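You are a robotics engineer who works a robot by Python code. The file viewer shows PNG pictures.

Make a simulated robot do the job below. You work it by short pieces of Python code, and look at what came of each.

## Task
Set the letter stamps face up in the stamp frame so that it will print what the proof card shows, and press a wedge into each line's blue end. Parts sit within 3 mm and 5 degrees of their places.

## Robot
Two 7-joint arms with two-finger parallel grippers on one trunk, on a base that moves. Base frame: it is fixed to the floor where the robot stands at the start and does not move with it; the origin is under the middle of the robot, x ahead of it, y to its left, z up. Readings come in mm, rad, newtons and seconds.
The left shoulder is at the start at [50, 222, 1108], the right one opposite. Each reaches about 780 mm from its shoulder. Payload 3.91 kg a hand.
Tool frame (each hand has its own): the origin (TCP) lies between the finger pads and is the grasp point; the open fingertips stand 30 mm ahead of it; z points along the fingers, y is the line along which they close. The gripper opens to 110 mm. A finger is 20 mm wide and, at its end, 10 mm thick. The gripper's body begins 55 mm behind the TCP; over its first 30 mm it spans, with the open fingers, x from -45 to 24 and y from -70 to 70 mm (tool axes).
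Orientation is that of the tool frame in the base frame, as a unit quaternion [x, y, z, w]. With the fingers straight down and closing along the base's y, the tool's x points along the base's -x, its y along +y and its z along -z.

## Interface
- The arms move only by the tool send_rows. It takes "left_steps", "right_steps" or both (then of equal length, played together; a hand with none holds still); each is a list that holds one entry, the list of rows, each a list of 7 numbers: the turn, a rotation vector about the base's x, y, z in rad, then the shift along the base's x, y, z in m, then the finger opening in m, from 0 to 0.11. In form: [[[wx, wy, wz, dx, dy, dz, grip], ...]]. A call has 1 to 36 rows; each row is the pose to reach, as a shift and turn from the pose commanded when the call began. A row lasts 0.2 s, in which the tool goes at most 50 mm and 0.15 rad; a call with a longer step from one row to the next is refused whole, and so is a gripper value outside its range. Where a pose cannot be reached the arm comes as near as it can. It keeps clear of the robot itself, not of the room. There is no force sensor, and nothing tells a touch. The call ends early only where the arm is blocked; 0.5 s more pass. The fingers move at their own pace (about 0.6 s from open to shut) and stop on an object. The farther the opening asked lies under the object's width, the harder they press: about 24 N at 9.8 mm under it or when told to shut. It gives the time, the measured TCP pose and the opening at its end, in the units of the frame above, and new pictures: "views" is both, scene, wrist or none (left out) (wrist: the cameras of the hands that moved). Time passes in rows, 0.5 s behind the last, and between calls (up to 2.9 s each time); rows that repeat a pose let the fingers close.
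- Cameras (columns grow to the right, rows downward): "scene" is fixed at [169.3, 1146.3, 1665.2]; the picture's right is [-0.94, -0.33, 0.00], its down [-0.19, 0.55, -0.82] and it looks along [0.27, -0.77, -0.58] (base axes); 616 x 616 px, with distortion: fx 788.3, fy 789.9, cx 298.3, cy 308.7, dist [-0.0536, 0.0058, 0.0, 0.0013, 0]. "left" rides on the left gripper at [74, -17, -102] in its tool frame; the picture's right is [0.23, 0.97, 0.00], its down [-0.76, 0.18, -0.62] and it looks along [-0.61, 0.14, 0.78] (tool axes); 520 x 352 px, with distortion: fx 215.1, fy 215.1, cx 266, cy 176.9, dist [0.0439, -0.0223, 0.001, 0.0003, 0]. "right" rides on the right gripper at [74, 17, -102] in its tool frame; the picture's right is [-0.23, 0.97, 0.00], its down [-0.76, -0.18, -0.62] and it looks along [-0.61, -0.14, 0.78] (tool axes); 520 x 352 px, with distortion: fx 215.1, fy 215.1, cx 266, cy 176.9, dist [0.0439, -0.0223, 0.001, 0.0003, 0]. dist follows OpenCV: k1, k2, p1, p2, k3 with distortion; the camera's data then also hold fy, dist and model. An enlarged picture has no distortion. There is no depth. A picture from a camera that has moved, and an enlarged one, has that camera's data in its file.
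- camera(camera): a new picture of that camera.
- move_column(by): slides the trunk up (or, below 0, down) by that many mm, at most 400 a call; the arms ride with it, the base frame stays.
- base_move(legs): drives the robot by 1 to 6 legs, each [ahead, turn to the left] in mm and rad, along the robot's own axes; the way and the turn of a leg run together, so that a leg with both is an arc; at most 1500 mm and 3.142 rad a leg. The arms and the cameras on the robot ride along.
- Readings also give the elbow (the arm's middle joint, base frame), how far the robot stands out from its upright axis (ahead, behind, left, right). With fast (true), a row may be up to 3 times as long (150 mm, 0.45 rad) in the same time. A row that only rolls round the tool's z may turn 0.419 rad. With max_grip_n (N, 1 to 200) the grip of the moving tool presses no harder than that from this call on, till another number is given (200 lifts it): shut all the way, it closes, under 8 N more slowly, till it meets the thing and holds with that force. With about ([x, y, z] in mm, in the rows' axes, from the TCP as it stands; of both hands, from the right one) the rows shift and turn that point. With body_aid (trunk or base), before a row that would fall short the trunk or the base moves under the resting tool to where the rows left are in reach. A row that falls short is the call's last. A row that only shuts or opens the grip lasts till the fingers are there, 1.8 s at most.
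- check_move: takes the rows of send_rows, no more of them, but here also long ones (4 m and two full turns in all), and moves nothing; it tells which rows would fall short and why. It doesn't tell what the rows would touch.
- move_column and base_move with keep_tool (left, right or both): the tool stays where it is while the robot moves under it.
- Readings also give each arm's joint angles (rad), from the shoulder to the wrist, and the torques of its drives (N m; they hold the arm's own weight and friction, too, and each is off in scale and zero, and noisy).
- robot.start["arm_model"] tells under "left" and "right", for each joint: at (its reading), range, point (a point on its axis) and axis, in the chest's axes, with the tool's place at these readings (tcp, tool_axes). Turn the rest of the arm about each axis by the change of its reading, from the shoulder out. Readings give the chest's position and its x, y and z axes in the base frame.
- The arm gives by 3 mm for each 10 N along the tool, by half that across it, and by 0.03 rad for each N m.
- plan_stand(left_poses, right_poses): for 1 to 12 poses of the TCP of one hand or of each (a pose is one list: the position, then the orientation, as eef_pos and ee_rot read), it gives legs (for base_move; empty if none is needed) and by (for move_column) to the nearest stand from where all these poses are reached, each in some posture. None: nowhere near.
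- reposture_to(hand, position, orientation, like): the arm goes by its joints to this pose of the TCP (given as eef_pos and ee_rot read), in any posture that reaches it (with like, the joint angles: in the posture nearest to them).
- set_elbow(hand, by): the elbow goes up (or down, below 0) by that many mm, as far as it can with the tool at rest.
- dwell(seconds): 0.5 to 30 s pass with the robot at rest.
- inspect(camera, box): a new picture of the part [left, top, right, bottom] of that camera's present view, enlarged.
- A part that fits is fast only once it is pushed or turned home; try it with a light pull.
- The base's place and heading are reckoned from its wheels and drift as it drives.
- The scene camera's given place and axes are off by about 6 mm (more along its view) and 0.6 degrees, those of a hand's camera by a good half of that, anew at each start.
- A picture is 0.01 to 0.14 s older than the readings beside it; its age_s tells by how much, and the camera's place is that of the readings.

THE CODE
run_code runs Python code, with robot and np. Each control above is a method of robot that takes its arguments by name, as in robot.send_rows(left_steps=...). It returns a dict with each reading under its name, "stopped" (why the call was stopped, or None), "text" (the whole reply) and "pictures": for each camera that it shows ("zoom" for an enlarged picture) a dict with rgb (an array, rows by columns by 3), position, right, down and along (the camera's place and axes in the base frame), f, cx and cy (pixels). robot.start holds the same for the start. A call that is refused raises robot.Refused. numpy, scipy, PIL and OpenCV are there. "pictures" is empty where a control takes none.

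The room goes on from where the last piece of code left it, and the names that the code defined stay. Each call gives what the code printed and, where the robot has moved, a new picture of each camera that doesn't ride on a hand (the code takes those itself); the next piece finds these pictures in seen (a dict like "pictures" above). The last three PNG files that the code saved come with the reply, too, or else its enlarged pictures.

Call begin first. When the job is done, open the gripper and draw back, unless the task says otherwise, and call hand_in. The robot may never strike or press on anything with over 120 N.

Request:
begin()

```text
The code runs in /workdir/runs/start0.
time_s: 0.0
left_eef_pos: [366.9, 168.5, 1049.8]
left_ee_rot: [0.0, 1.0, 0.0, 0.0]
left_width: 109.9
left_joint angles: [1.58, 0.764, -1.105, 2.012, -1.349, 1.991, -1.843]
left_joint torques: [10.97, 0.48, 7.15, -0.23, -0.22, 0.15, 0.04]
left_elbow: [277.3, 412.0, 1114.5]
right_eef_pos: [319.4, -123.6, 1057.7]
right_ee_rot: [0.0, 1.0, 0.0, 0.0]
right_width: 110.2
right_joint angles: [1.583, 0.618, -1.045, 2.128, -1.262, 2.011, -1.56]
right_joint torques: [13.37, 1.65, 4.28, -0.97, 0.0, -0.11, 0.0]
right_elbow: [300.7, -379.9, 1119.8]
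trunk travel left (down, up): [-350.0, 132.0]
robot x, y, heading: [5.3, 1.4, -0.001]
stands out: [411.0, 293.0, 484.0, 450.0]
chest position: [-0.2, 1.0, 1107.7]
chest axes: [[1.0, 0.0, 0.0], [0.0, 1.0, 0.0], [0.0, 0.0, 1.0]]
at 0 s; pictures: scene
```

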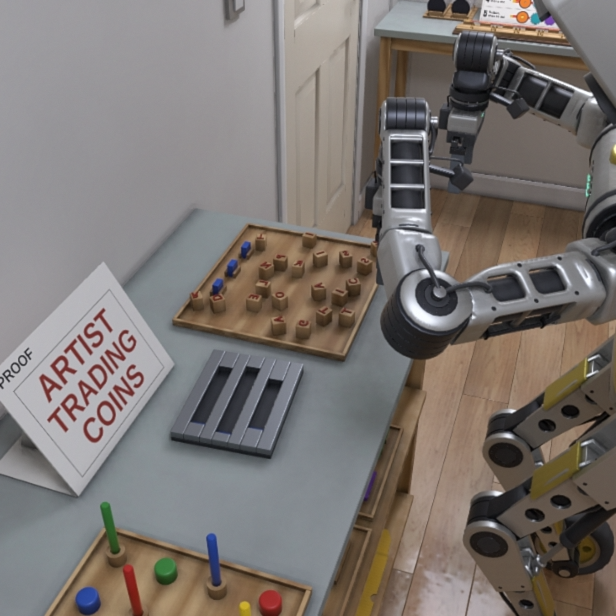

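```python
import json
for k,v in robot.start.items():
    if k not in('pictures','text'): print(k, v)
from PIL import Image
def save(p,name,scale=1):
    im=Image.fromarray(np.asarray(p['rgb']).astype(np.uint8))
    if scale!=1: im=im.resize((int(im.width*scale),int(im.height*scale)),Image.LANCZOS)
    im.save(name)
r=robot.inspect(camera='scene',box=[160,200,400,380]); save(r['pictures']['zoom'],'a.png')
print({k:v for k,v in r['pictures']['zoom'].items() if k!='rgb'}, r['pictures']['zoom']['rgb'].shape)
r=robot.inspect(camera='scene',box=[150,330,320,480]); save(r['pictures']['zoom'],'b.png')
r=robot.camera(camera='left'); save(r['pictures']['left'],'c.png',2)
print({k:v for k,v in r['pictures']['left'].items() if k!='rgb'})
print(r.keys())
```

```text
stopped None
time_s 0.0
left_eef_pos [366.9, 168.5, 1049.8]
left_ee_rot [0.0, 1.0, 0.0, 0.0]
left_width 109.9
left_joint angles [1.58, 0.764, -1.105, 2.012, -1.349, 1.991, -1.843]
left_joint torques [10.97, 0.48, 7.15, -0.23, -0.22, 0.15, 0.04]
left_elbow [277.3, 412.0, 1114.5]
right_eef_pos [319.4, -123.6, 1057.7]
right_ee_rot [0.0, 1.0, 0.0, 0.0]
right_width 110.2
right_joint angles [1.583, 0.618, -1.045, 2.128, -1.262, 2.011, -1.56]
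right_joint torques [13.37, 1.65, 4.28, -0.97, 0.0, -0.11, 0.0]
right_elbow [300.7, -379.9, 1119.8]
trunk travel left (down, up) [-350.0, 132.0]
robot x, y, heading [5.3, 1.4, -0.001]
stands out [411.0, 293.0, 484.0, 450.0]
chest position [-0.2, 1.0, 1107.7]
chest axes [[1.0, 0.0, 0.0], [0.0, 1.0, 0.0], [0.0, 0.0, 1.0]]
arm_model {'left': {'at': [1.58005, 0.76411, -1.10444, 2.01289, -1.34966, 1.99125, -1.84377], 'range': [[-1.15192, 2.96706], [-0.40143, 2.56563], [-2.56563, 2.56563], [0.03491, 2.51327], [-2.86234, 2.86234], [-2.00713, 2.00713], [-3.00197, 3.00197]], 'point': [[50.0, 157.8, 0.0], [50.0, 222.2, 0.0], [114.5, 284.0, 0.6], [277.1, 415.3, 11.1], [318.1, 341.2, 52.8], [366.3, 169.1, 132.8], [366.3, 169.1, 77.8]], 'axis': [[0.0, -1.0, 0.0], [-0.0093, 0.0, 1.0], [-0.7219, -0.6919, -0.0067], [0.3194, -0.3246, -0.8903], [-0.246, 0.8789, -0.4087], [0.9629, 0.2698, 0.0007], [-0.0008, 0.0004, 1.0]], 'slides': [False, False, False, False, False, False, False], 'tcp': [366.4, 169.1, -57.2], 'tool_axes': [[-1.0, -0.0002, -0.0008], [-0.0002, 1.0, -0.0004], [0.0008, -0.0004, -1.0]]}, 'right': {'at': [1.58214, 0.6182, -1.04615, 2.12756, -1.26152, 2.00992, -1.56015], 'range': [[-1.15192, 2.96706], [-0.40143, 2.56563], [-2.56563, 2.56563], [0.03491, 2.51327], [-2.86234, 2.86234], [-2.00713, 2.00713], [-3.00197, 3.00197]], 'point': [[50.0, -157.8, 0.0], [50.0, -222.2, 0.0], [122.8, -274.0, 0.8], [302.4, -380.6, 12.9], [320.6, -299.6, 57.6], [318.7, -122.3, 140.9], [318.7, -122.3, 85.9]], 'axis': [[0.0, -1.0, 0.0], [0.0114, 0.0, -0.9999], [0.8149, -0.5795, 0.0093], [-0.3002, -0.4082, 0.8621], [-0.0096, 0.905, 0.4252], [-0.9999, -0.0106, -0.0001], [0.0001, 0.0001, -1.0]], 'slides': [False, False, False, False, False, False, False], 'tcp': [318.7, -122.3, -49.1], 'tool_axes': [[-1.0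, 0.0, -0.0001], [0.0, 1.0, 0.0001], [0.0001, 0.0001, -1.0]]}}
{'position': array([ 169.3, 1146.3, 1665.2]), 'right': array([-0.9436, -0.3312,  0.    ]), 'down': array([-0.1916,  0.546 , -0.8156]), 'along': array([ 0.2701, -0.7695, -0.5787]), 'f': 2018.0, 'cx': 355.2, 'cy': 355.9, 'age_s': 0.035} (616, 616, 3)
{'position': array([ 291.2,  151.9, 1154.2]), 'right': array([-2.263e-01,  9.741e-01, -7.000e-04]), 'down': array([0.761 , 0.1772, 0.6241]), 'along': array([ 0.6081,  0.1407, -0.7813]), 'f': 215.1, 'cx': 266.0, 'cy': 176.9, 'fy': 215.1, 'dist': array([ 0.0439, -0.0223,  0.001 ,  0.0003,  0.    ]), 'model': 'radial', 'age_s': 0.041}
dict_keys(['stopped', 'text', 'taken', 'pictures'])
at 0 s; pictures: a.png, b.png, c.png
```

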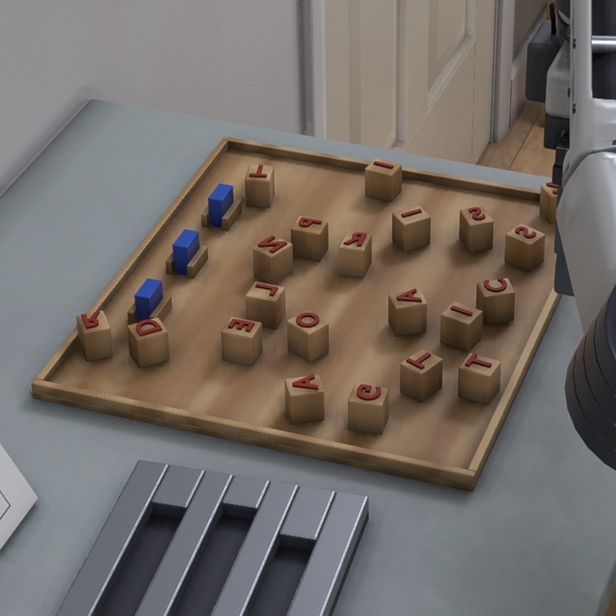

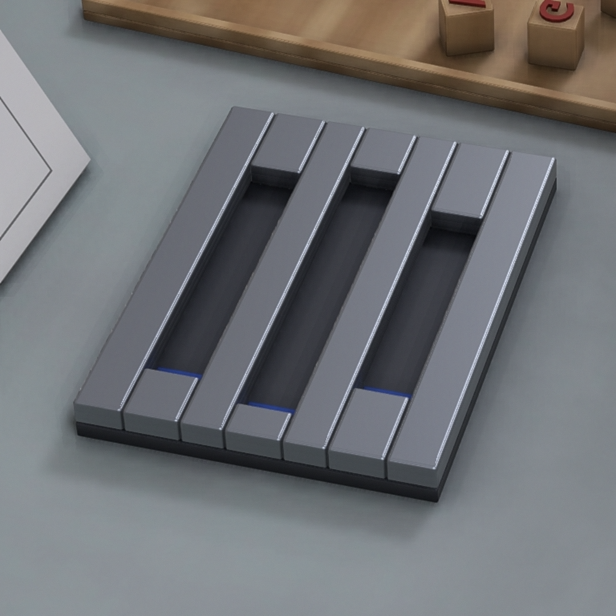

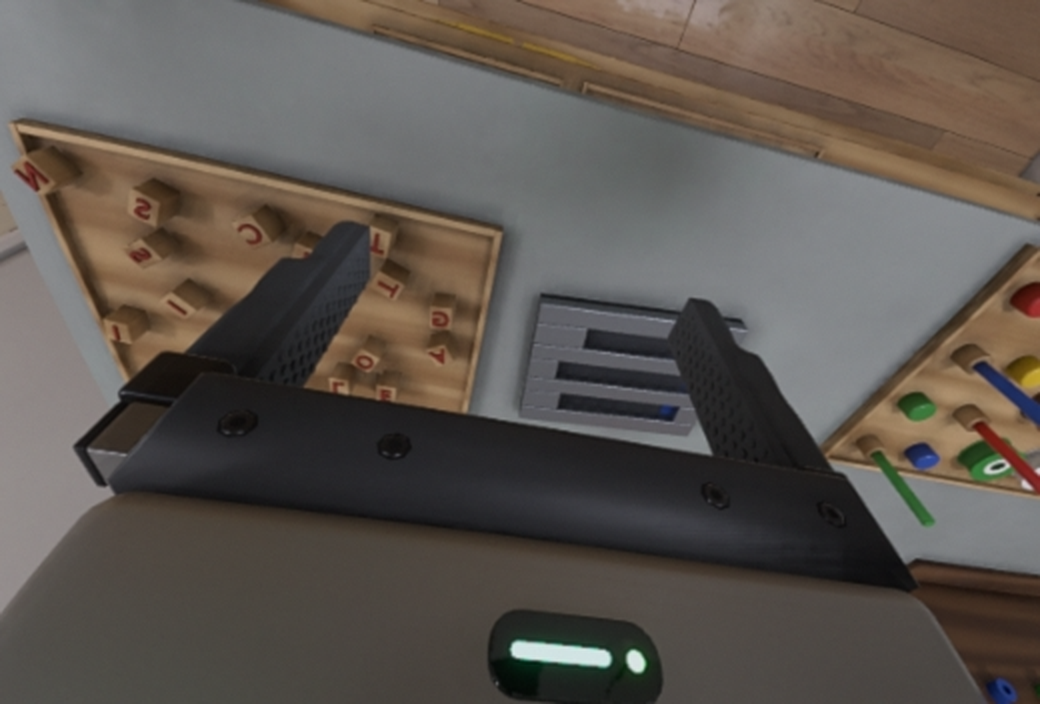

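```python
r=robot.camera(camera='right'); save(r['pictures']['right'],'a.png',2); pr0=r['pictures']['right']
print({k:v for k,v in pr0.items() if k!='rgb'})
r=robot.camera(camera='left'); pl0=r['pictures']['left']
r=robot.camera(camera='scene'); ps0=r['pictures']['scene']
print({k:v for k,v in ps0.items() if k!='rgb'})
r=robot.inspect(camera='scene',box=[0,250,250,500]); save(r['pictures']['zoom'],'b.png')
r=robot.inspect(camera='scene',box=[190,220,290,320]); save(r['pictures']['zoom'],'c.png')
```

```text
{'position': array([ 245.6, -105. , 1161.3]), 'right': array([0.2281, 0.9736, 0.0011]), 'down': array([ 0.7605, -0.1788,  0.6242]), 'along': array([ 0.608 , -0.1416, -0.7812]), 'f': 215.1, 'cx': 266.0, 'cy': 176.9, 'fy': 215.1, 'dist': array([ 0.0439, -0.0223,  0.001 ,  0.0003,  0.    ]), 'model': 'radial', 'age_s': 0.025}
{'position': array([ 169.3, 1146.3, 1665.2]), 'right': array([-0.9436, -0.3312,  0.    ]), 'down': array([-0.1916,  0.546 , -0.8156]), 'along': array([ 0.2701, -0.7695, -0.5787]), 'f': 788.3, 'cx': 298.3, 'cy': 308.7, 'fy': 789.9, 'dist': array([-0.0536,  0.0058,  0.    ,  0.0013,  0.    ]), 'model': 'radial', 'age_s': 0.035}
at 0 s; pictures: a.png, b.png, c.png
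```

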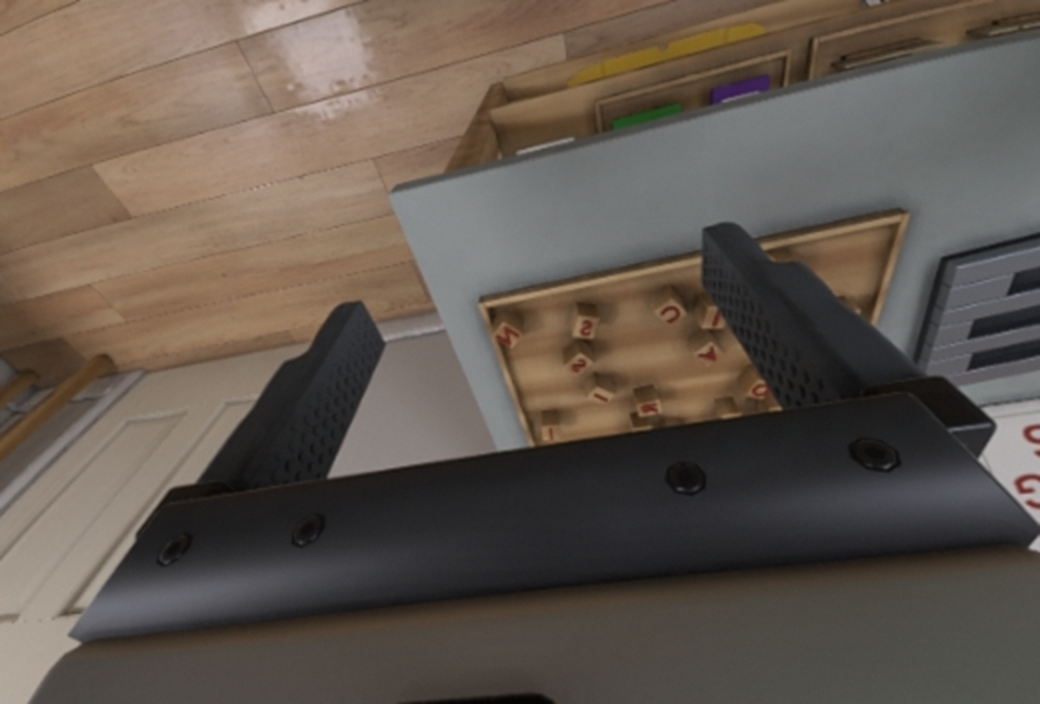

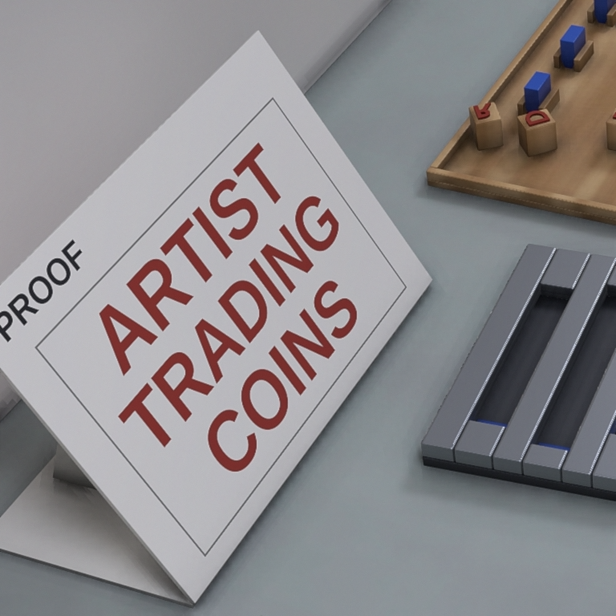

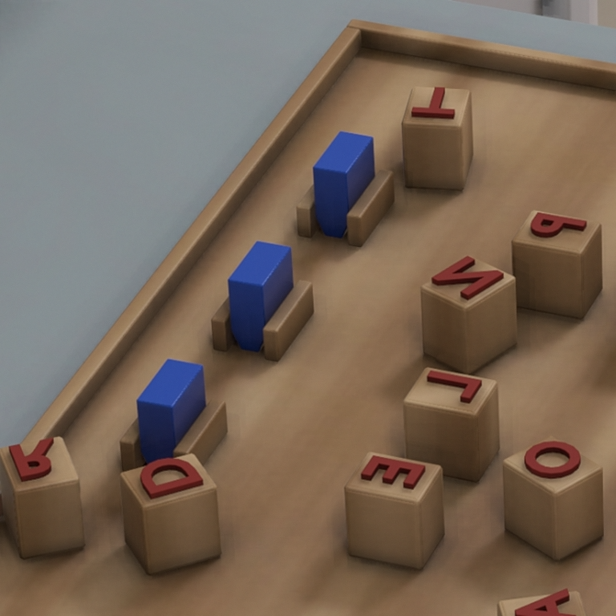

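```python
import cv2
from scipy.spatial.transform import Rotation as Rot
def K_of(p):
    return np.array([[p['f'],0,p['cx']],[0,p.get('fy',p['f']),p['cy']],[0,0,1.]])
def D_of(p): return np.asarray(p.get('dist',np.zeros(5)),float)
def R_of(p): return np.array([p['right'],p['down'],p['along']],float).T
def ray(p,uv):
    uv=np.asarray(uv,float).reshape(-1,1,2)
    n=cv2.undistortPoints(uv,K_of(p),D_of(p)).reshape(-1,2)
    d=np.c_[n,np.ones(len(n))]@R_of(p).T
    return d/np.linalg.norm(d,axis=1)[:,None]
def onz(p,uv,z):
    d=ray(p,uv); o=np.asarray(p['position'],float)
    return (o+d*((z-o[2])/d[:,2])[:,None]).squeeze()
def proj(p,X):
    X=np.asarray(X,float).reshape(-1,3)
    c=(X-np.asarray(p['position']))@R_of(p)
    uv,_=cv2.projectPoints(c,np.zeros(3),np.zeros(3),K_of(p),D_of(p))
    return uv.reshape(-1,2).squeeze()
def tri(obs):
    A=np.zeros((3,3));b=np.zeros(3)
    for p,uv in obs:
        d=ray(p,uv)[0];M=np.eye(3)-np.outer(d,d);A+=M;b+=M@np.asarray(p['position'])
    X=np.linalg.solve(A,b)
    return X,[np.round(proj(p,X)-uv,1) for p,uv in obs]
np.set_printoptions(precision=2,suppress=True,linewidth=160)
print('tray near-left',tri([(pl0,(250,114)),(pr0,(454,105)),(ps0,(345,355))]))
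print('tray near-right',tri([(pl0,(6,61)),(pr0,(240,149))]))
print('frame near-right',tri([(pl0,(270.5,149)),(pr0,(471,130)),(ps0,(303.5,373))]))
print('table corner',onz(pr0,(196,95),770))
```

```text
tray near-left (array([431.48, 150.72, 833.8 ]), [array([-5. ,  2.8]), array([4.2, 0.3]), array([2.5, 4.2])])
tray near-right (array([ 441.67, -201.72,  805.  ]), [array([-0.5,  1.8]), array([-0.1, -1.4])])
frame near-right (array([490.8 , 200.04, 820.67]), [array([-3.4,  1.5]), array([ 3.3, -0.6]), array([0.9, 2.6])])
table corner [ 340.63 -254.34  770.  ]
at 0 s; pictures: none, as the robot has not moved
```

```python
S={}
def upd(r):
    for k,v in r.items():
        if k not in('pictures','text'): S[k]=v
    return r
upd(robot.start)
R0=Rot.from_quat([0,1,0,0])
def ori(yaw=0,pitch=0,roll=0):
    # yaw about base z (deg); pitch>0 leans the finger tips forward(+x at yaw 0)
    return Rot.from_euler('z',yaw,degrees=True)*Rot.from_euler('y',-pitch,degrees=True)*Rot.from_euler('x',roll,degrees=True)*R0
CMD={h:[np.array(S[h+'_eef_pos'],float),Rot.from_quat(S[h+'_ee_rot']),0.11] for h in('left','right')}
def rows_to(h,pos,R=None,g=None,v=40,w=0.13,hold=0):
    p0,Rc,g0=CMD[h]
    pos=np.array(pos,float); R=Rc if R is None else R; g=g0 if g is None else g
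    d=pos-p0; rv=(R*Rc.inv()).as_rotvec()
    n=int(max(1,np.ceil(np.linalg.norm(d)/v),np.ceil(np.linalg.norm(rv)/w)))
    rows=[list(rv*i/n)+list(d*i/n/1000)+[g] for i in range(1,n+1)]
    rows+= [rows[-1]]*hold
    return [[float(x) for x in r] for r in rows],pos,R,g
def go(h,pos=None,R=None,g=None,v=40,w=0.13,hold=0,quiet=False,**kw):
    if pos is None: pos=CMD[h][0]
    rows,pos,R,g=rows_to(h,pos,R,g,v,w,hold)
    assert len(rows)<=36,len(rows)
    r=upd(robot.send_rows(**{h+'_steps':[rows]},**kw))
    CMD[h]=[pos,R,g]
    e=np.array(r[h+'_eef_pos'])-pos; er=np.degrees((Rot.from_quat(r[h+'_ee_rot'])*R.inv()).as_rotvec())
    if not quiet or r['stopped']: print(h,'at',r[h+'_eef_pos'],'err',e,er,'w',r[h+'_width'],'stopped',r['stopped'])
    return r
def chk(h,pos,R=None):
    rows,*_=rows_to(h,pos,R)
    return robot.check_move(**{h+'_steps':[rows]})['text']
print(chk('left',[520,100,1030],ori(0,0)))
print(robot.plan_stand(left_poses=[[740,-180,830,0,1,0,0],[740,130,830,0,1,0,0],[460,-180,830,0,1,0,0],[600,380,830,0,1,0,0]])['text'])
print(onz(ps0,[(250,225),(173,320),(345,355),(213,351),(171,437),(270,453),(304,364),(195,208)],812))
```

```text
every row is in reach
legs: [[0.0, -1.571], [75.0, 0.0], [0.0, 0.524]]
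by: -100.0
[[ 773.09 -252.77  812.  ]
 [ 772.85  121.8   812.  ]
 [ 445.7   115.25  812.  ]
 [ 665.6   180.8   812.  ]
 [ 639.08  394.72  812.  ]
 [ 484.58  375.55  812.  ]
 [ 504.59  161.8   812.  ]
 [ 921.87 -284.53  812.  ]]
at 0 s; pictures: scene
```

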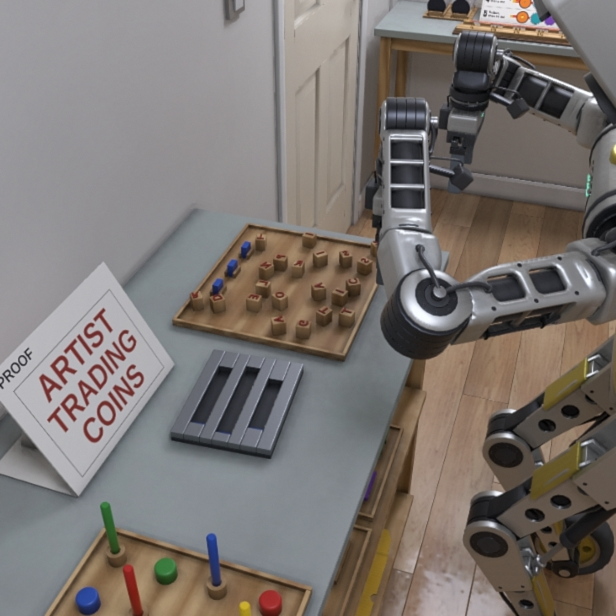

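```python
def cam(h='left'):
    return robot.camera(camera=h)['pictures'][h]
def zoom(h,box):
    return robot.inspect(camera=h,box=[int(b) for b in box])['pictures']['zoom']
go('left',[540,280,1000],ori(0,0))
pl1=cam(); save(pl1,'a.png',2)
z1=zoom('left',[170,0,370,200]); save(z1,'b.png')
print(z1['rgb'].shape,{k:v for k,v in z1.items() if k!='rgb'})
```

```text
left at [540.4, 278.8, 1002.7] err [ 0.4 -1.2  2.7] [0.   0.11 0.  ] w 109.9 stopped None
(353, 520, 3) {'position': array([ 466.3,  262.4, 1103.9]), 'right': array([-0.23,  0.97,  0.  ]), 'down': array([0.76, 0.18, 0.62]), 'along': array([ 0.6 ,  0.14, -0.78]), 'f': 385.5, 'cx': 253.0, 'cy': 311.7, 'age_s': 0.043}
at 2 s; pictures: scene, a.png, b.png
```

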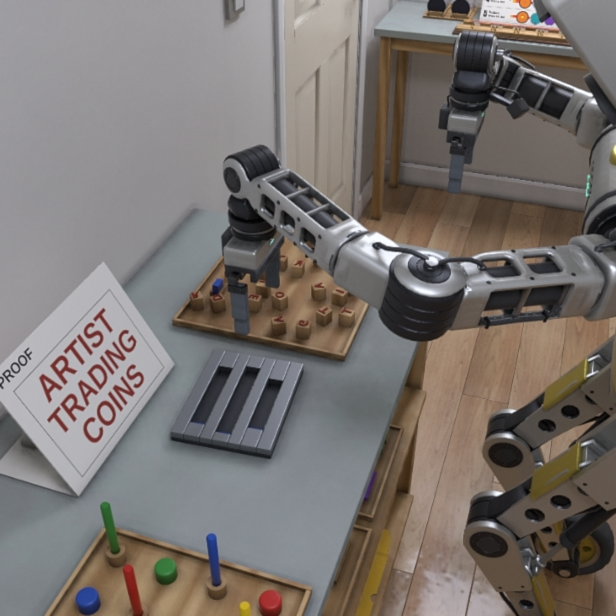

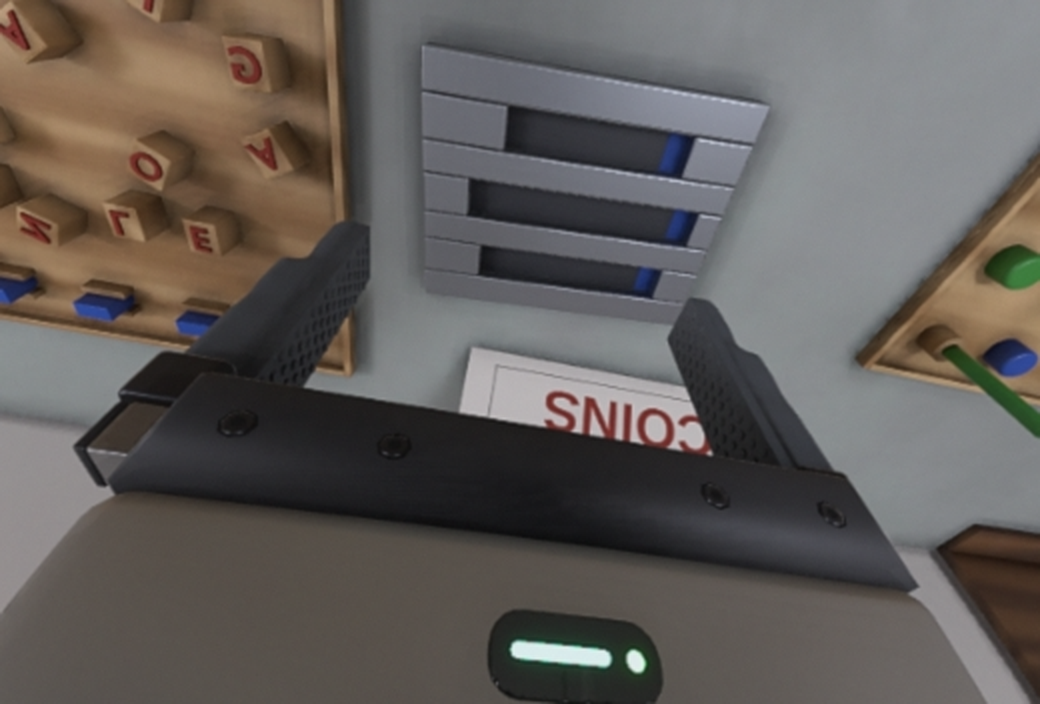

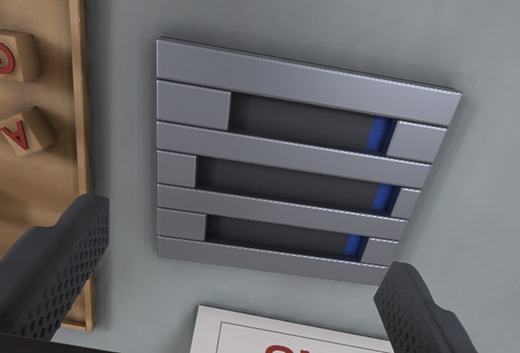

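```python
print(chk('right',[300,-200,1050],ori(0,-35)))
go('right',[300,-200,1050],ori(0,-35))
pr1=cam('right'); save(pr1,'a.png',2)
print(S['stands out'])
am=robot.start['arm_model']['left']; P=np.array(am['point']); print(np.linalg.norm(np.diff(P,axis=0),axis=1), np.linalg.norm(P[3]-P[1]),np.linalg.norm(P[5]-P[3]))
```

```text
every row is in reach
right at [298.6, -199.3, 1050.0] err [-1.4  0.7  0. ] [ 0.29  0.28 -0.21] w 110.2 stopped None
[586.0, 293.0, 467.0, 500.0]
[ 64.4   89.33 209.26  94.4  195.81  55.  ] 298.30392220016154 288.7593634845457
at 3 s; pictures: scene, a.png
```

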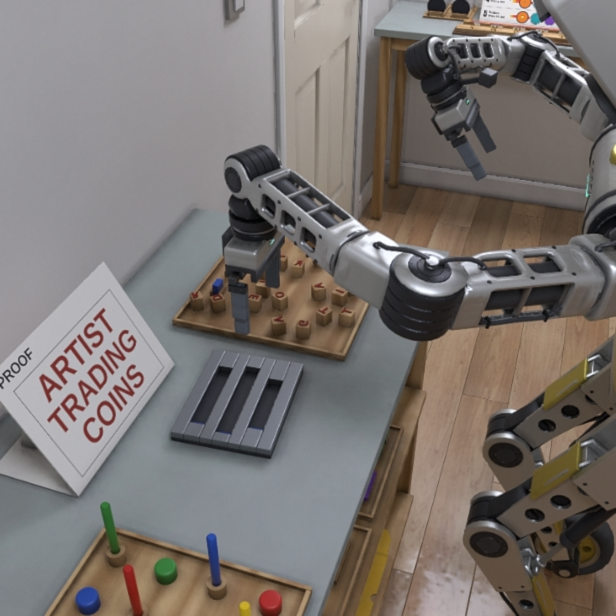

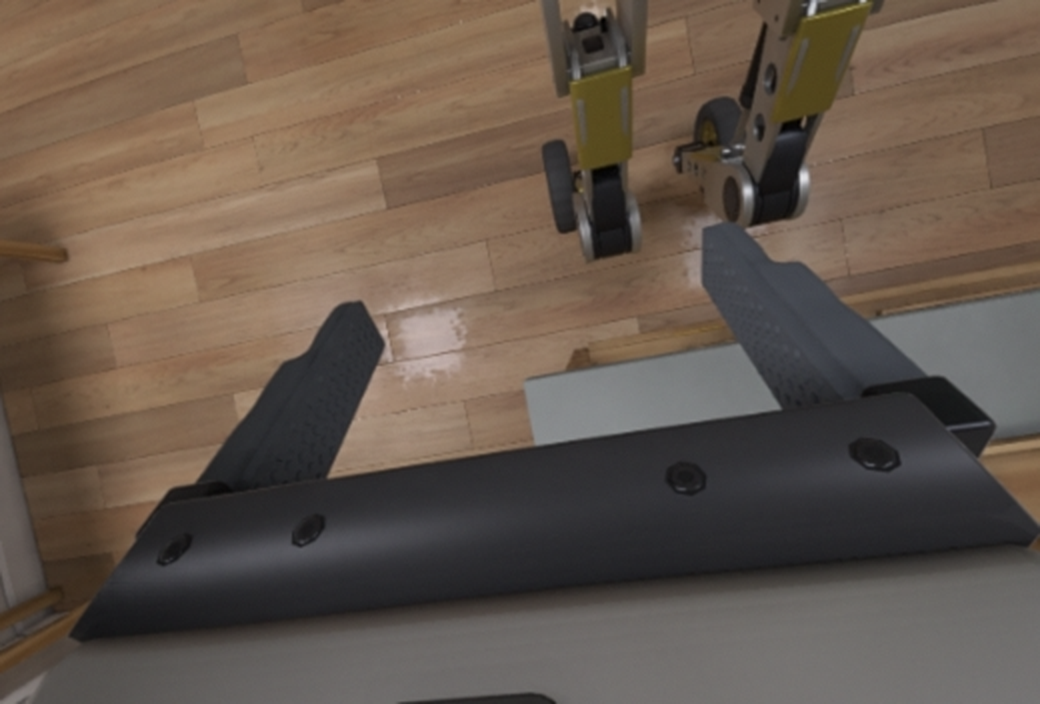

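```python
print('left knee',tri([(pr1,(386,103)),(ps0,(490,527))]))
print('right knee',tri([(pr1,(305,120)),(ps0,(508,447))]))
print('wheel L',onz(pr1,(358,62),80),'wheel R',onz(pr1,(279,93),80))
print('table corner',tri([(pr1,(263,190)),(pr0,(196,95))]))
print('table edge',onz(pr1,[(263,190),(370,172),(515,146)],800), onz(pr0,[(196,95),(515,20)],800))
print('leg foot',onz(pr1,[(290,176)],0))
print(S['left_elbow'],S['left_joint angles'],S['chest position'])
```

```text
left knee (array([163.93, 114.89, 471.93]), [array([-1.2, -5.2]), array([-8.4, -0.7])])
right knee (array([ 158.4 , -124.29,  456.48]), [array([-1.4, -4.7]), array([-7.5, -0.1])])
wheel L [-98.59 190.77  80.  ] wheel R [ -47.1  -192.03   80.  ]
table corner (array([ 338.14, -247.38,  785.94]), [array([-0.6, -0.6]), array([0.8, 0.7])])
table edge [[ 338.04 -244.19  800.  ]
 [ 339.26  -63.49  800.  ]
 [ 338.05  143.72  800.  ]] [[ 333.35 -242.89  800.  ]
 [ 338.32  220.09  800.  ]]
leg foot [ 372.28 -215.23    0.  ]
[284.4, 404.0, 1135.3] [1.682, 0.721, -1.471, 1.237, -1.548, 1.761, -2.618] [0.8, -0.8, 1108.0]
at 3 s; pictures: none, as the robot has not moved
```

```python
zs=zoom('scene',[160,200,400,380])
px={'T1':(260,172),'I1':(383,167),'P':(310,224),'N1':(272,245),'R1':(355,240),'I2':(411,214),'S1':(476,214),'S2':(525,234),'L':(265,290),'O':(308,320),'E':(241,325),'A1':(407,296),'C':(495,285),'I3':(461,311),'T2':(421,361),'T3':(479,363),'A2':(304,383),'G':(368,392),'R2':(93,320),'D':(148,328),'W1':(221,190),'W2':(186,236),'W3':(150,285),'N2':(556,188)}
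rough={k:onz(zs,v,830) for k,v in px.items()}
for k,v in rough.items(): print(k,v)
fr=[(211.5,22),(385,52),(343,161),(213,144)]
print(onz(pl1,fr,815))
print('fr corner',tri([(pl1,(211.5,22)),(pl0,(270.5,149)),(ps0,(304,363))]))
print('fr corner',tri([(pl1,(385,52)),(pl0,(372,165)),(ps0,(271,450))]))
print('fr corner',tri([(pl1,(213,144)),(pl0,(260,208)),(ps0,(213,351))]))
```

```text
T1 [ 719.19 -184.44  830.  ]
I1 [ 626.57 -225.61  830.  ]
P [ 652.18 -121.89  830.  ]
N1 [669.18 -83.09 830.  ]
R1 [ 610.88 -111.27  830.  ]
I2 [ 581.78 -162.61  830.  ]
S1 [ 533.09 -179.7   830.  ]
S2 [ 488.4  -163.61  830.  ]
L [651.2  -22.43 830.  ]
O [606.86   4.26 830.  ]
E [650.81  26.55 830.  ]
A1 [548.22 -49.97 830.  ]
C [490.39 -86.09 830.  ]
I3 [504.38 -44.19 830.  ]
T2 [512.79  26.13 830.  ]
T3 [473.09  14.79 830.  ]
A2 [582.14  78.65 830.  ]
G [536.28  73.83 830.  ]
R2 [755.68  56.49 830.  ]
D [713.37  52.6  830.  ]
W1 [ 738.35 -147.13  830.  ]
W2 [737.29 -73.12 830.  ]
W3 [735.34  -0.12 830.  ]
N2 [ 483.45 -239.95  830.  ]
[[494.54 208.54 815.  ]
 [477.98 406.67 815.  ]
 [629.35 427.51 815.  ]
 [645.14 221.   815.  ]]
fr corner (array([486.92, 205.89, 841.64]), [array([-7.7, -8.6]), array([0.4, 6.7]), array([1.5, 5.5])])
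fr corner (array([474.87, 393.05, 835.02]), [array([-1.9, -3.3]), array([0.4, 2.8]), array([0.6, 1.7])])
fr corner (array([638.64, 218.86, 833.96]), [array([-3.7,  2.4]), array([-0. ,  3.9]), array([4.4, 6.5])])
at 3 s; pictures: 021_zoom.png
```

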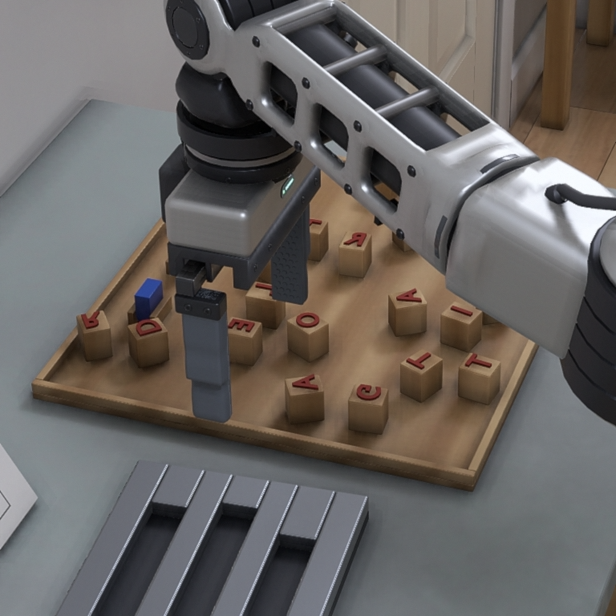

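```python
from scipy.optimize import least_squares
AM=robot.start['arm_model']['left']
AP=np.array(AM['point']);AA=np.array(AM['axis']);AQ=np.array(AM['at']);ARG=np.array(AM['range'])
def fk(q):
    R=np.eye(3);t=np.zeros(3);pts=[]
    for i in range(7):
        pts.append(R@AP[i]+t)
        Ri=Rot.from_rotvec(AA[i]/np.linalg.norm(AA[i])*(q[i]-AQ[i])).as_matrix()
        t=t+R@(AP[i]-Ri@AP[i]);R=R@Ri
    return R@np.array(AM['tcp'])+t,R@np.array(AM['tool_axes']).T,pts
print(fk(S['left_joint angles'])[0]+S['chest position'],S['left_eef_pos'])
def ik(pos,R,base=(0,0,0),cz=1108,q0=None,elb=None):
    Rb=Rot.from_euler('z',base[2],degrees=True)
    p=Rb.inv().apply(np.array(pos,float)-[base[0],base[1],cz]);Rt=(Rb.inv()*R)
    q0=AQ if q0 is None else np.array(q0)
    def f(q):
        a,b,pts=fk(q)
        e=np.r_[a-p,200*(Rot.from_matrix(b)*Rt.inv()).as_rotvec(),0.5*(q-q0)]
        if elb is not None: e=np.r_[e,0.02*(pts[3][2]-elb)]
        return e
    s=least_squares(f,np.clip(q0,ARG[:,0]+.02,ARG[:,1]-.02),bounds=(ARG[:,0]+.01,ARG[:,1]-.01))
    return s.x,np.linalg.norm(s.fun[:6]),Rb.apply(fk(s.x)[2][3])+[base[0],base[1],cz]
for base in[(25,-35,-60),(35,-70,-50),(40,-80,-45)]:
    print(base)
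    for pos,y in[((620,370,850),90),((620,370,850),-90),((510,370,850),90),((510,370,850),-90),((620,250,850),-90),((720,-170,850),0),((756,70,850),0),((475,20,850),0),((483,-225,850),0)]:
        q,e,el=ik(pos,ori(y),base,q0=[1.58,0.5,-1.4,1.2,-1.5,1.7,0]);print(pos,y,q,round(e,1),el)
print('knee tip',onz(pr1,[(383,111),(404,100),(305,130)],470))
```

```text
[ 540.88  279.27 1001.34] [540.3, 278.6, 1002.4]
(25, -35, -60)
(620, 370, 850) 90 [ 1.64  2.35 -1.79  1.17 -1.55  1.4  -1.7 ] 0.0 [ 341.3   313.65 1089.8 ]
(620, 370, 850) -90 [ 0.16  2.   -1.99  1.17 -2.85 -0.86 -2.46] 0.0 [ 470.32  193.95 1213.27]
(510, 370, 850) 90 [ 1.05  2.56 -2.03  1.6  -1.03  0.87 -1.78] 0.0 [ 292.22  305.51 1218.17]
(510, 370, 850) -90 [ 0.31  2.23 -2.16  1.61 -2.85 -0.61 -2.68] 0.0 [ 424.56  209.73 1264.55]
(620, 250, 850) -90 [-0.21  2.19 -1.52  1.58 -2.85 -0.63 -2.3 ] 0.0 [ 478.58  130.68 1261.75]
(720, -170, 850) 0 [ 1.36  1.17 -1.5   1.08 -1.59  1.43 -2.19] 0.0 [ 539.     51.01 1081.58]
(756, 70, 850) 0 [ 1.4   1.65 -1.68  1.11 -1.43  1.33 -2.65] 0.0 [ 499.37  184.35 1106.41]
(475, 20, 850) 0 [ 1.29  2.12 -1.71  2.43 -1.76  1.22 -1.76] 0.0 [ 405.08  280.37 1143.19]
(483, -225, 850) 0 [ 1.38  1.18 -1.58  1.96 -1.71  1.43 -1.3 ] 0.0 [ 538.89   54.87 1083.34]
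(35, -70, -50)
(620, 370, 850) 90 [ 1.62  2.15 -1.82  1.15 -1.51  1.37 -1.7 ] 0.0 [ 342.54  313.41 1096.06]
(620, 370, 850) -90 [-0.24  2.   -1.55  1.15 -2.85 -0.87 -2.45] 0.0 [ 467.22  194.36 1210.96]
(510, 370, 850) 90 [ 1.56  2.53 -1.8   1.6  -1.57  1.34 -1.63] 0.0 [ 231.34  332.76 1105.51]
(510, 370, 850) -90 [ 0.06  2.19 -1.85  1.6  -2.85 -0.62 -2.67] 0.0 [ 421.98  209.74 1263.55]
(620, 250, 850) -90 [-0.44  2.25 -1.23  1.56 -2.85 -0.64 -2.29] 0.0 [ 475.48  130.71 1259.76]
(720, -170, 850) 0 [ 1.39  0.98 -1.51  1.04 -1.61  1.45 -2.21] 0.0 [ 533.71   47.48 1076.53]
(756, 70, 850) 0 [ 1.33  1.45 -1.55  1.07 -1.49  1.37 -2.66] 0.0 [ 496.05  182.55 1095.71]
(475, 20, 850) 0 [ 1.31  1.94 -1.67  2.41 -1.77  1.27 -1.78] 0.0 [ 399.59  283.94 1129.32]
(483, -225, 850) 0 [ 1.4   1.01 -1.59  1.94 -1.72  1.45 -1.33] 0.0 [ 533.26   56.77 1077.52]
(40, -80, -45)
(620, 370, 850) 90 [ 1.59  2.04 -1.82  1.16 -1.48  1.35 -1.68] 0.0 [ 342.47  318.96 1100.84]
(620, 370, 850) -90 [ 1.48  2.03 -1.81  1.16 -1.4   1.3   1.45] 0.0 [ 345.7   317.69 1113.59]
(510, 370, 850) 90 [ 1.55  2.43 -1.8   1.61 -1.56  1.33 -1.61] 0.0 [ 231.08  340.06 1108.1 ]
(510, 370, 850) -90 [ 1.53  2.42 -1.8   1.61 -1.55  1.32  1.54] 0.0 [ 231.96  340.04 1112.03]
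(620, 250, 850) -90 [ 1.44  2.02 -1.74  1.56 -1.51  1.29  1.88] 0.0 [ 350.03  315.72 1118.65]
(720, -170, 850) 0 [ 1.41  0.85 -1.51  0.98 -1.62  1.45 -2.23] 0.0 [ 528.89   43.59 1074.5 ]
(756, 70, 850) 0 [ 1.33  1.34 -1.51  1.04 -1.53  1.4  -2.66] 0.0 [ 494.68  182.68 1088.61]
(475, 20, 850) 0 [ 1.32  1.82 -1.65  2.39 -1.77  1.3  -1.77] 0.0 [ 401.38  287.34 1120.24]
(483, -225, 850) 0 [ 1.41  0.9  -1.6   1.9  -1.72  1.46 -1.34] 0.0 [ 528.51   57.91 1074.99]
knee tip [[ 200.56  105.19  470.  ]
 [ 182.09  166.03  470.  ]
 [ 207.18 -129.01  470.  ]]
at 3 s; pictures: none, as the robot has not moved
```

```python
go('right',[280,-200,1060],ori(0,0))
go('left',[500,280,1020],ori(0,0))
r=upd(robot.base_move(legs=[[0,float(np.radians(-55))]]))
print(r['text'])
```

```text
right at [280.4, -198.1, 1060.8] err [0.4 1.9 0.8] [0.23 0.11 0.11] w 110.2 stopped None
left at [497.8, 281.6, 1022.5] err [-2.2  1.6  2.5] [ 0.   -0.23  0.11] w 109.9 stopped None
time_s: 8.3
left_eef_pos: [518.9, -244.1, 1020.6]
left_ee_rot: [0.459, 0.888, 0.0, 0.0]
left_width: 109.9
left_joint angles: [1.712, 0.84, -1.438, 1.457, -1.503, 1.819, -2.508]
left_joint torques: [12.91, -0.14, 7.56, 0.7, -0.2, 0.03, -0.01]
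left_elbow: [502.7, 36.0, 1139.7]
right_eef_pos: [0.5, -343.7, 1061.5]
right_ee_rot: [0.46, 0.888, 0.0, -0.001]
right_width: 110.2
right_joint angles: [1.984, 1.031, -1.408, 2.313, -1.051, 1.792, -1.782]
right_joint torques: [9.15, -1.14, 3.61, -2.96, 0.02, -0.06, 0.05]
right_elbow: [-261.5, -437.7, 1178.4]
trunk travel left (down, up): [-349.0, 134.0]
robot x, y, heading: [2.2, 0.4, -0.956]
stands out: [545.0, 293.0, 496.0, 528.0]
chest position: [0.7, 1.6, 1106.5]
chest axes: [[0.5778, -0.8162, 0.0], [0.8162, 0.5778, -0.0002], [0.0002, 0.0001, 1.0]]
at 8 s; pictures: scene
```

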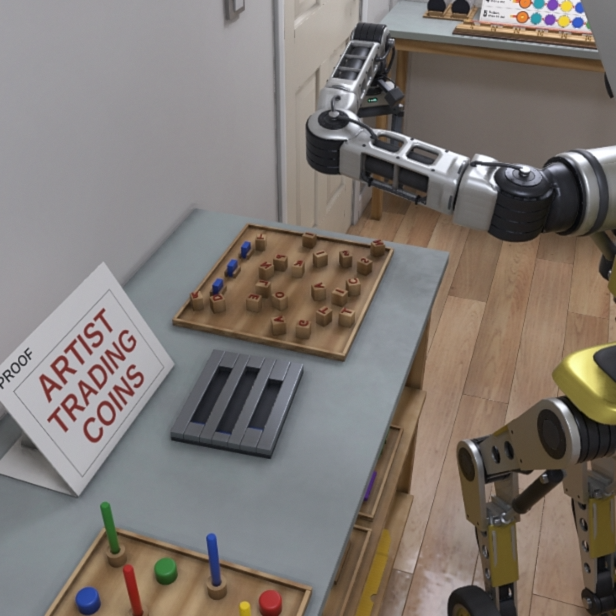

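```python
r=upd(robot.base_move(legs=[[60,0]]))
print(r['stopped'],r['robot x, y, heading'],r['chest position'])
def sync(h):
    CMD[h][0]=np.array(S[h+'_eef_pos'],float);CMD[h][1]=Rot.from_quat(S[h+'_ee_rot'])
sync('left');sync('right');print(CMD['left'][0])
go('left',CMD['left'][0]+[0,40,0])
save(cam(),'a.png',2)
```

```text
None [38.3, -52.8, -0.958] [34.8, -50.1, 1107.2]
[ 552.6 -294.1 1021. ]
left at [552.6, -254.0, 1021.9] err [0.  0.1 0.9] [-0.21 -0.15  0.  ] w 109.9 stopped None
at 10 s; pictures: scene, a.png
```

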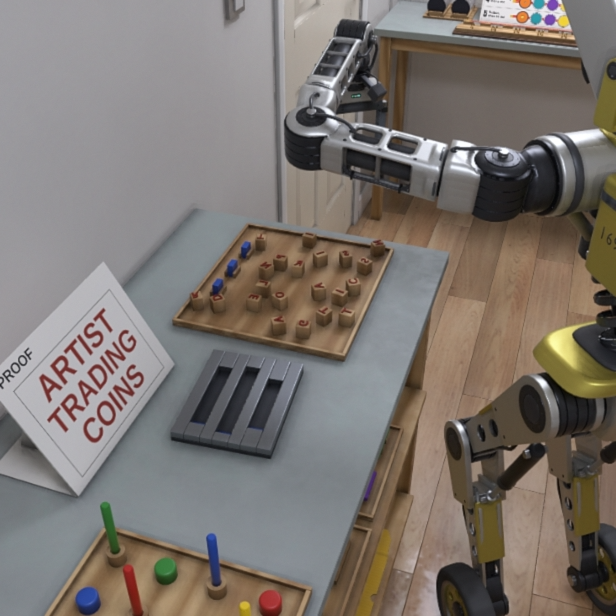

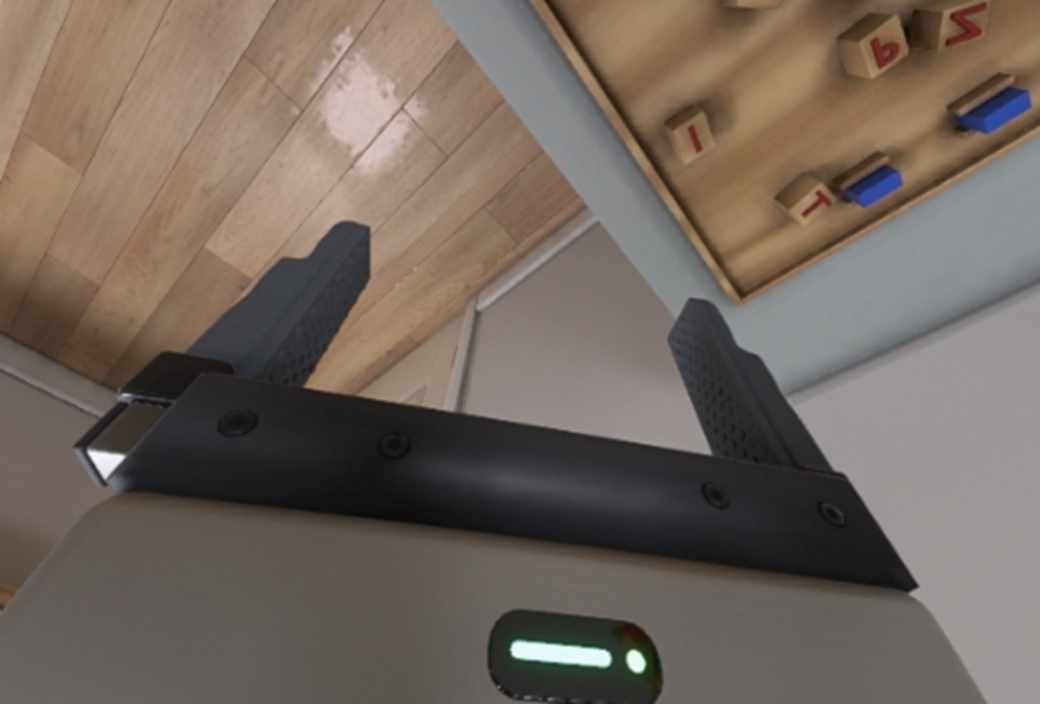

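```python
import time
ST={'pos':CMD['left'][0].copy(),'yaw':None,'pitch':0.,'g':0.11}
ST['yaw']=float(np.degrees((CMD['left'][1]*R0.inv()).as_rotvec()[2]))
ST['R']=CMD['left'][1]
LOG=[]
def mv(pos=None,yaw=None,pitch=None,g=None,v=40,w=7.5,hold=0,quiet=False,dz=None,d=None,**kw):
    p0,y0,t0=ST['pos'].copy(),ST['yaw'],ST['pitch']
    pos=p0.copy() if pos is None else np.array(pos,float)
    if dz is not None: pos=pos+[0,0,dz]
    if d is not None: pos=pos+np.array(d,float)
    yaw=y0 if yaw is None else yaw; pitch=t0 if pitch is None else pitch
    if g is not None: ST['g']=g
    n=int(max(1,np.ceil(np.linalg.norm(pos-p0)/v),np.ceil(np.hypot(yaw-y0,pitch-t0)/w)))
    pts=[(p0+(pos-p0)*i/n,y0+(yaw-y0)*i/n,t0+(pitch-t0)*i/n) for i in range(1,n+1)]
    pts+=[pts[-1]]*hold
    nmax=22 if abs(yaw-y0)>170 else 36
    while pts:
        ch,pts=pts[:nmax],pts[nmax:]
        rows=[[float(x) for x in list((ori(y,t)*ST['R'].inv()).as_rotvec())+list((p-ST['pos'])/1000)+[ST['g']]] for p,y,t in ch]
        r=upd(robot.send_rows(left_steps=[rows],**kw))
        ST['pos'],ST['yaw'],ST['pitch']=ch[-1][0].copy(),ch[-1][1],ch[-1][2];ST['R']=ori(ST['yaw'],ST['pitch'])
        e=np.array(r['left_eef_pos'])-ST['pos']; er=np.degrees((Rot.from_quat(r['left_ee_rot'])*ST['R'].inv()).as_rotvec())
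        LOG.append((ST['pos'].copy(),ST['yaw'],e,er,r['left_joint angles'],r['left_joint torques']))
        if r['stopped']:
            print(r['text']); raise RuntimeError('stopped: '+str(r['stopped']))
    if not quiet: print('at',ST['pos'],round(yaw,1),'err',e,er,'w',r['left_width'],'q',np.array(r['left_joint angles']),'elb z',r['left_elbow'][2],'chest',r['chest position'])
    return r
mv([560,100,980],90)
mv([560,290,940],90)
V={}
V['f90']=cam();save(V['f90'],'a.png',2)
```

```text
at [560. 100. 980.] 90 err [-0.3  1.6 -0.8] [-0.24 -0.24  0.24] w 109.9 q [ 1.51  2.18 -1.32  2.1  -1.44  1.71 -0.68] elb z 1127.9 chest [35.9, -49.8, 1109.9]
at [560. 290. 940.] 90 err [1.3 1.7 0.3] [ 0.    0.   -0.16] w 109.9 q [ 1.56  2.49 -1.51  1.75 -1.55  1.62 -1.36] elb z 1113.1 chest [34.7, -50.9, 1111.4]
at 16 s; pictures: scene, a.png
```

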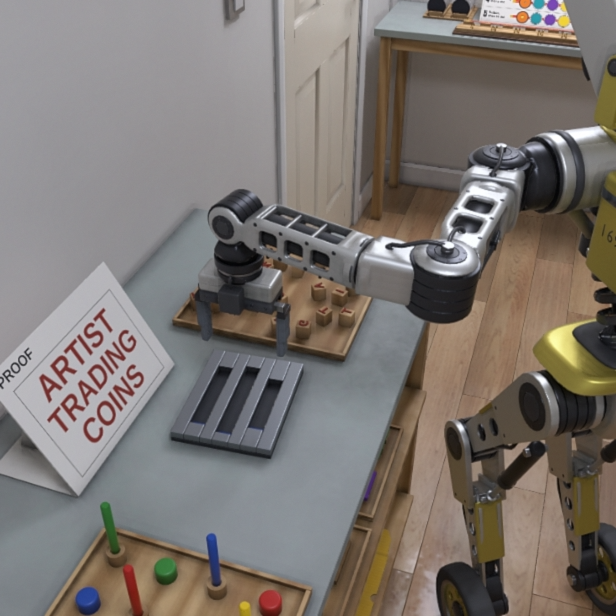

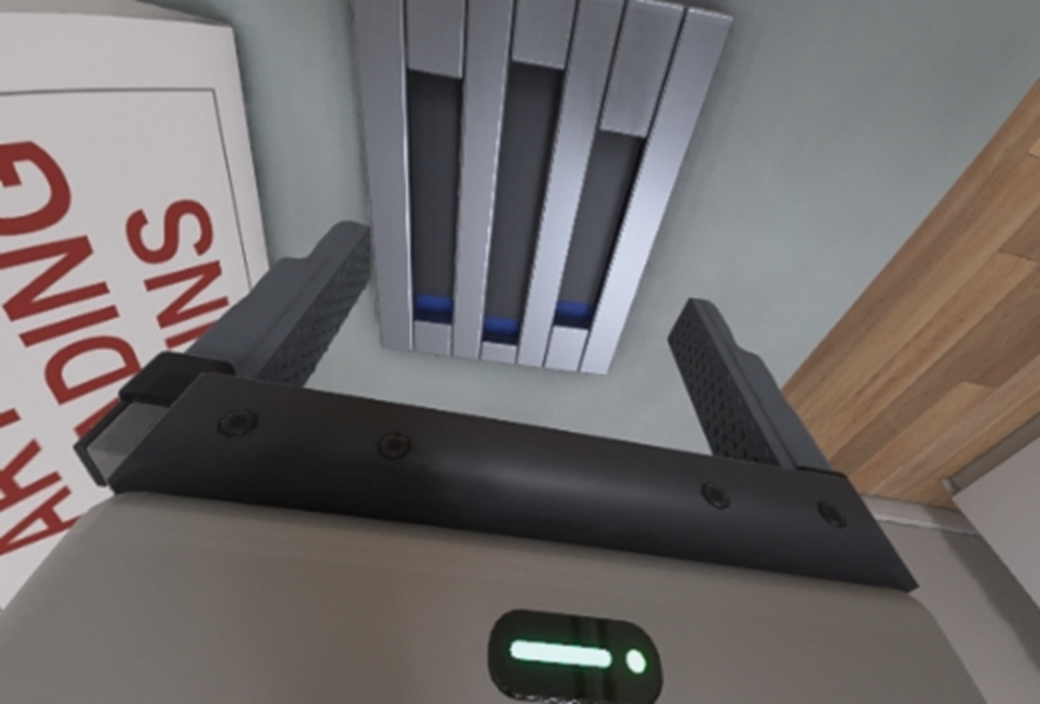

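```python
def mosaic(k=2,rows=(0,215),cols=(0,520),h='left'):
    # undistorted mosaic of zoom tiles
    tiles=[];tw=520/k*0.92;th=352/k*0.92
    nx=int(np.ceil((cols[1]-cols[0])/tw));ny=int(np.ceil((rows[1]-rows[0])/th))
    W=520/k;H=352/k
    xs=np.linspace(cols[0],max(cols[0],cols[1]-W),nx);ys=np.linspace(rows[0],max(rows[0],rows[1]-H),ny)
    for y in ys:
        for x in xs: tiles.append(zoom(h,[x,y,min(520,x+W),min(352,y+H)]))
    f=215.1*k;cx=(266-cols[0])*k;cy=(176.9-rows[0])*k
    out=np.zeros((int((rows[1]-rows[0])*k),int((cols[1]-cols[0])*k),3),np.uint8)
    for t in tiles:
        s=f/t['f'];M=np.array([[s,0,cx-s*t['cx']],[0,s,cy-s*t['cy']]])
        im=cv2.warpAffine(np.asarray(t['rgb']).astype(np.uint8),M,out.shape[1::-1],flags=cv2.INTER_LINEAR)
        m=cv2.warpAffine(np.ones(t['rgb'].shape[:2],np.float32),M,out.shape[1::-1])>0.999
        out[m]=im[m]
    p={k2:tiles[0][k2] for k2 in('position','right','down','along')};p.update(rgb=out,f=f,cx=cx,cy=cy)
    p['tcp']=np.array(S['left_eef_pos']);p['quat']=np.array(S['left_ee_rot']);p['cmd']=(ST['pos'].copy(),ST['yaw'],ST['pitch'])
    p['tilepos']=np.array([t['position'] for t in tiles])
    return p
t=time.time()
mv([560,270,950],90)
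V={};V['f90']=mosaic(3,cols=(100,440));print(time.time()-t,V['f90']['tilepos'],V['f90']['right']);save(V['f90'],'a.png')
mv([580,300,950],180);V['f180']=mosaic(3,cols=(100,440));save(V['f180'],'b.png')
mv([570,340,950],270);V['f270']=mosaic(3,cols=(100,440));save(V['f270'],'c.png')
```

```text
at [560. 270. 950.] 90 err [2.9 0.4 1.7] [0.24 0.08 0.  ] w 109.9 q [ 1.54  2.48 -1.47  1.81 -1.53  1.64 -1.28] elb z 1118.9 chest [34.7, -50.5, 1111.4]
5.355284929275513 [[ 577.8  197.4 1054. ]
 [ 577.8  197.4 1054. ]
 [ 577.8  197.4 1054. ]
 [ 577.8  197.4 1054. ]
 [ 577.8  197.4 1054. ]
 [ 577.8  197.4 1054. ]] [-0.97 -0.23 -0.  ]
at [580. 300. 950.] 180 err [1.2 1.2 0.9] [-0.23 -0.11  0.23] w 109.9 q [ 1.5   2.43 -1.48  1.65 -1.51  1.61  0.18] elb z 1126.9 chest [36.3, -51.9, 1110.8]
at [570. 340. 950.] 270 err [-0.1  1.   1.2] [-0.   -0.    0.24] w 109.9 q [ 1.49  2.47 -1.49  1.56 -1.51  1.6   1.62] elb z 1133.4 chest [36.2, -51.9, 1110.6]
at 22 s; pictures: scene, a.png, b.png, c.png
```

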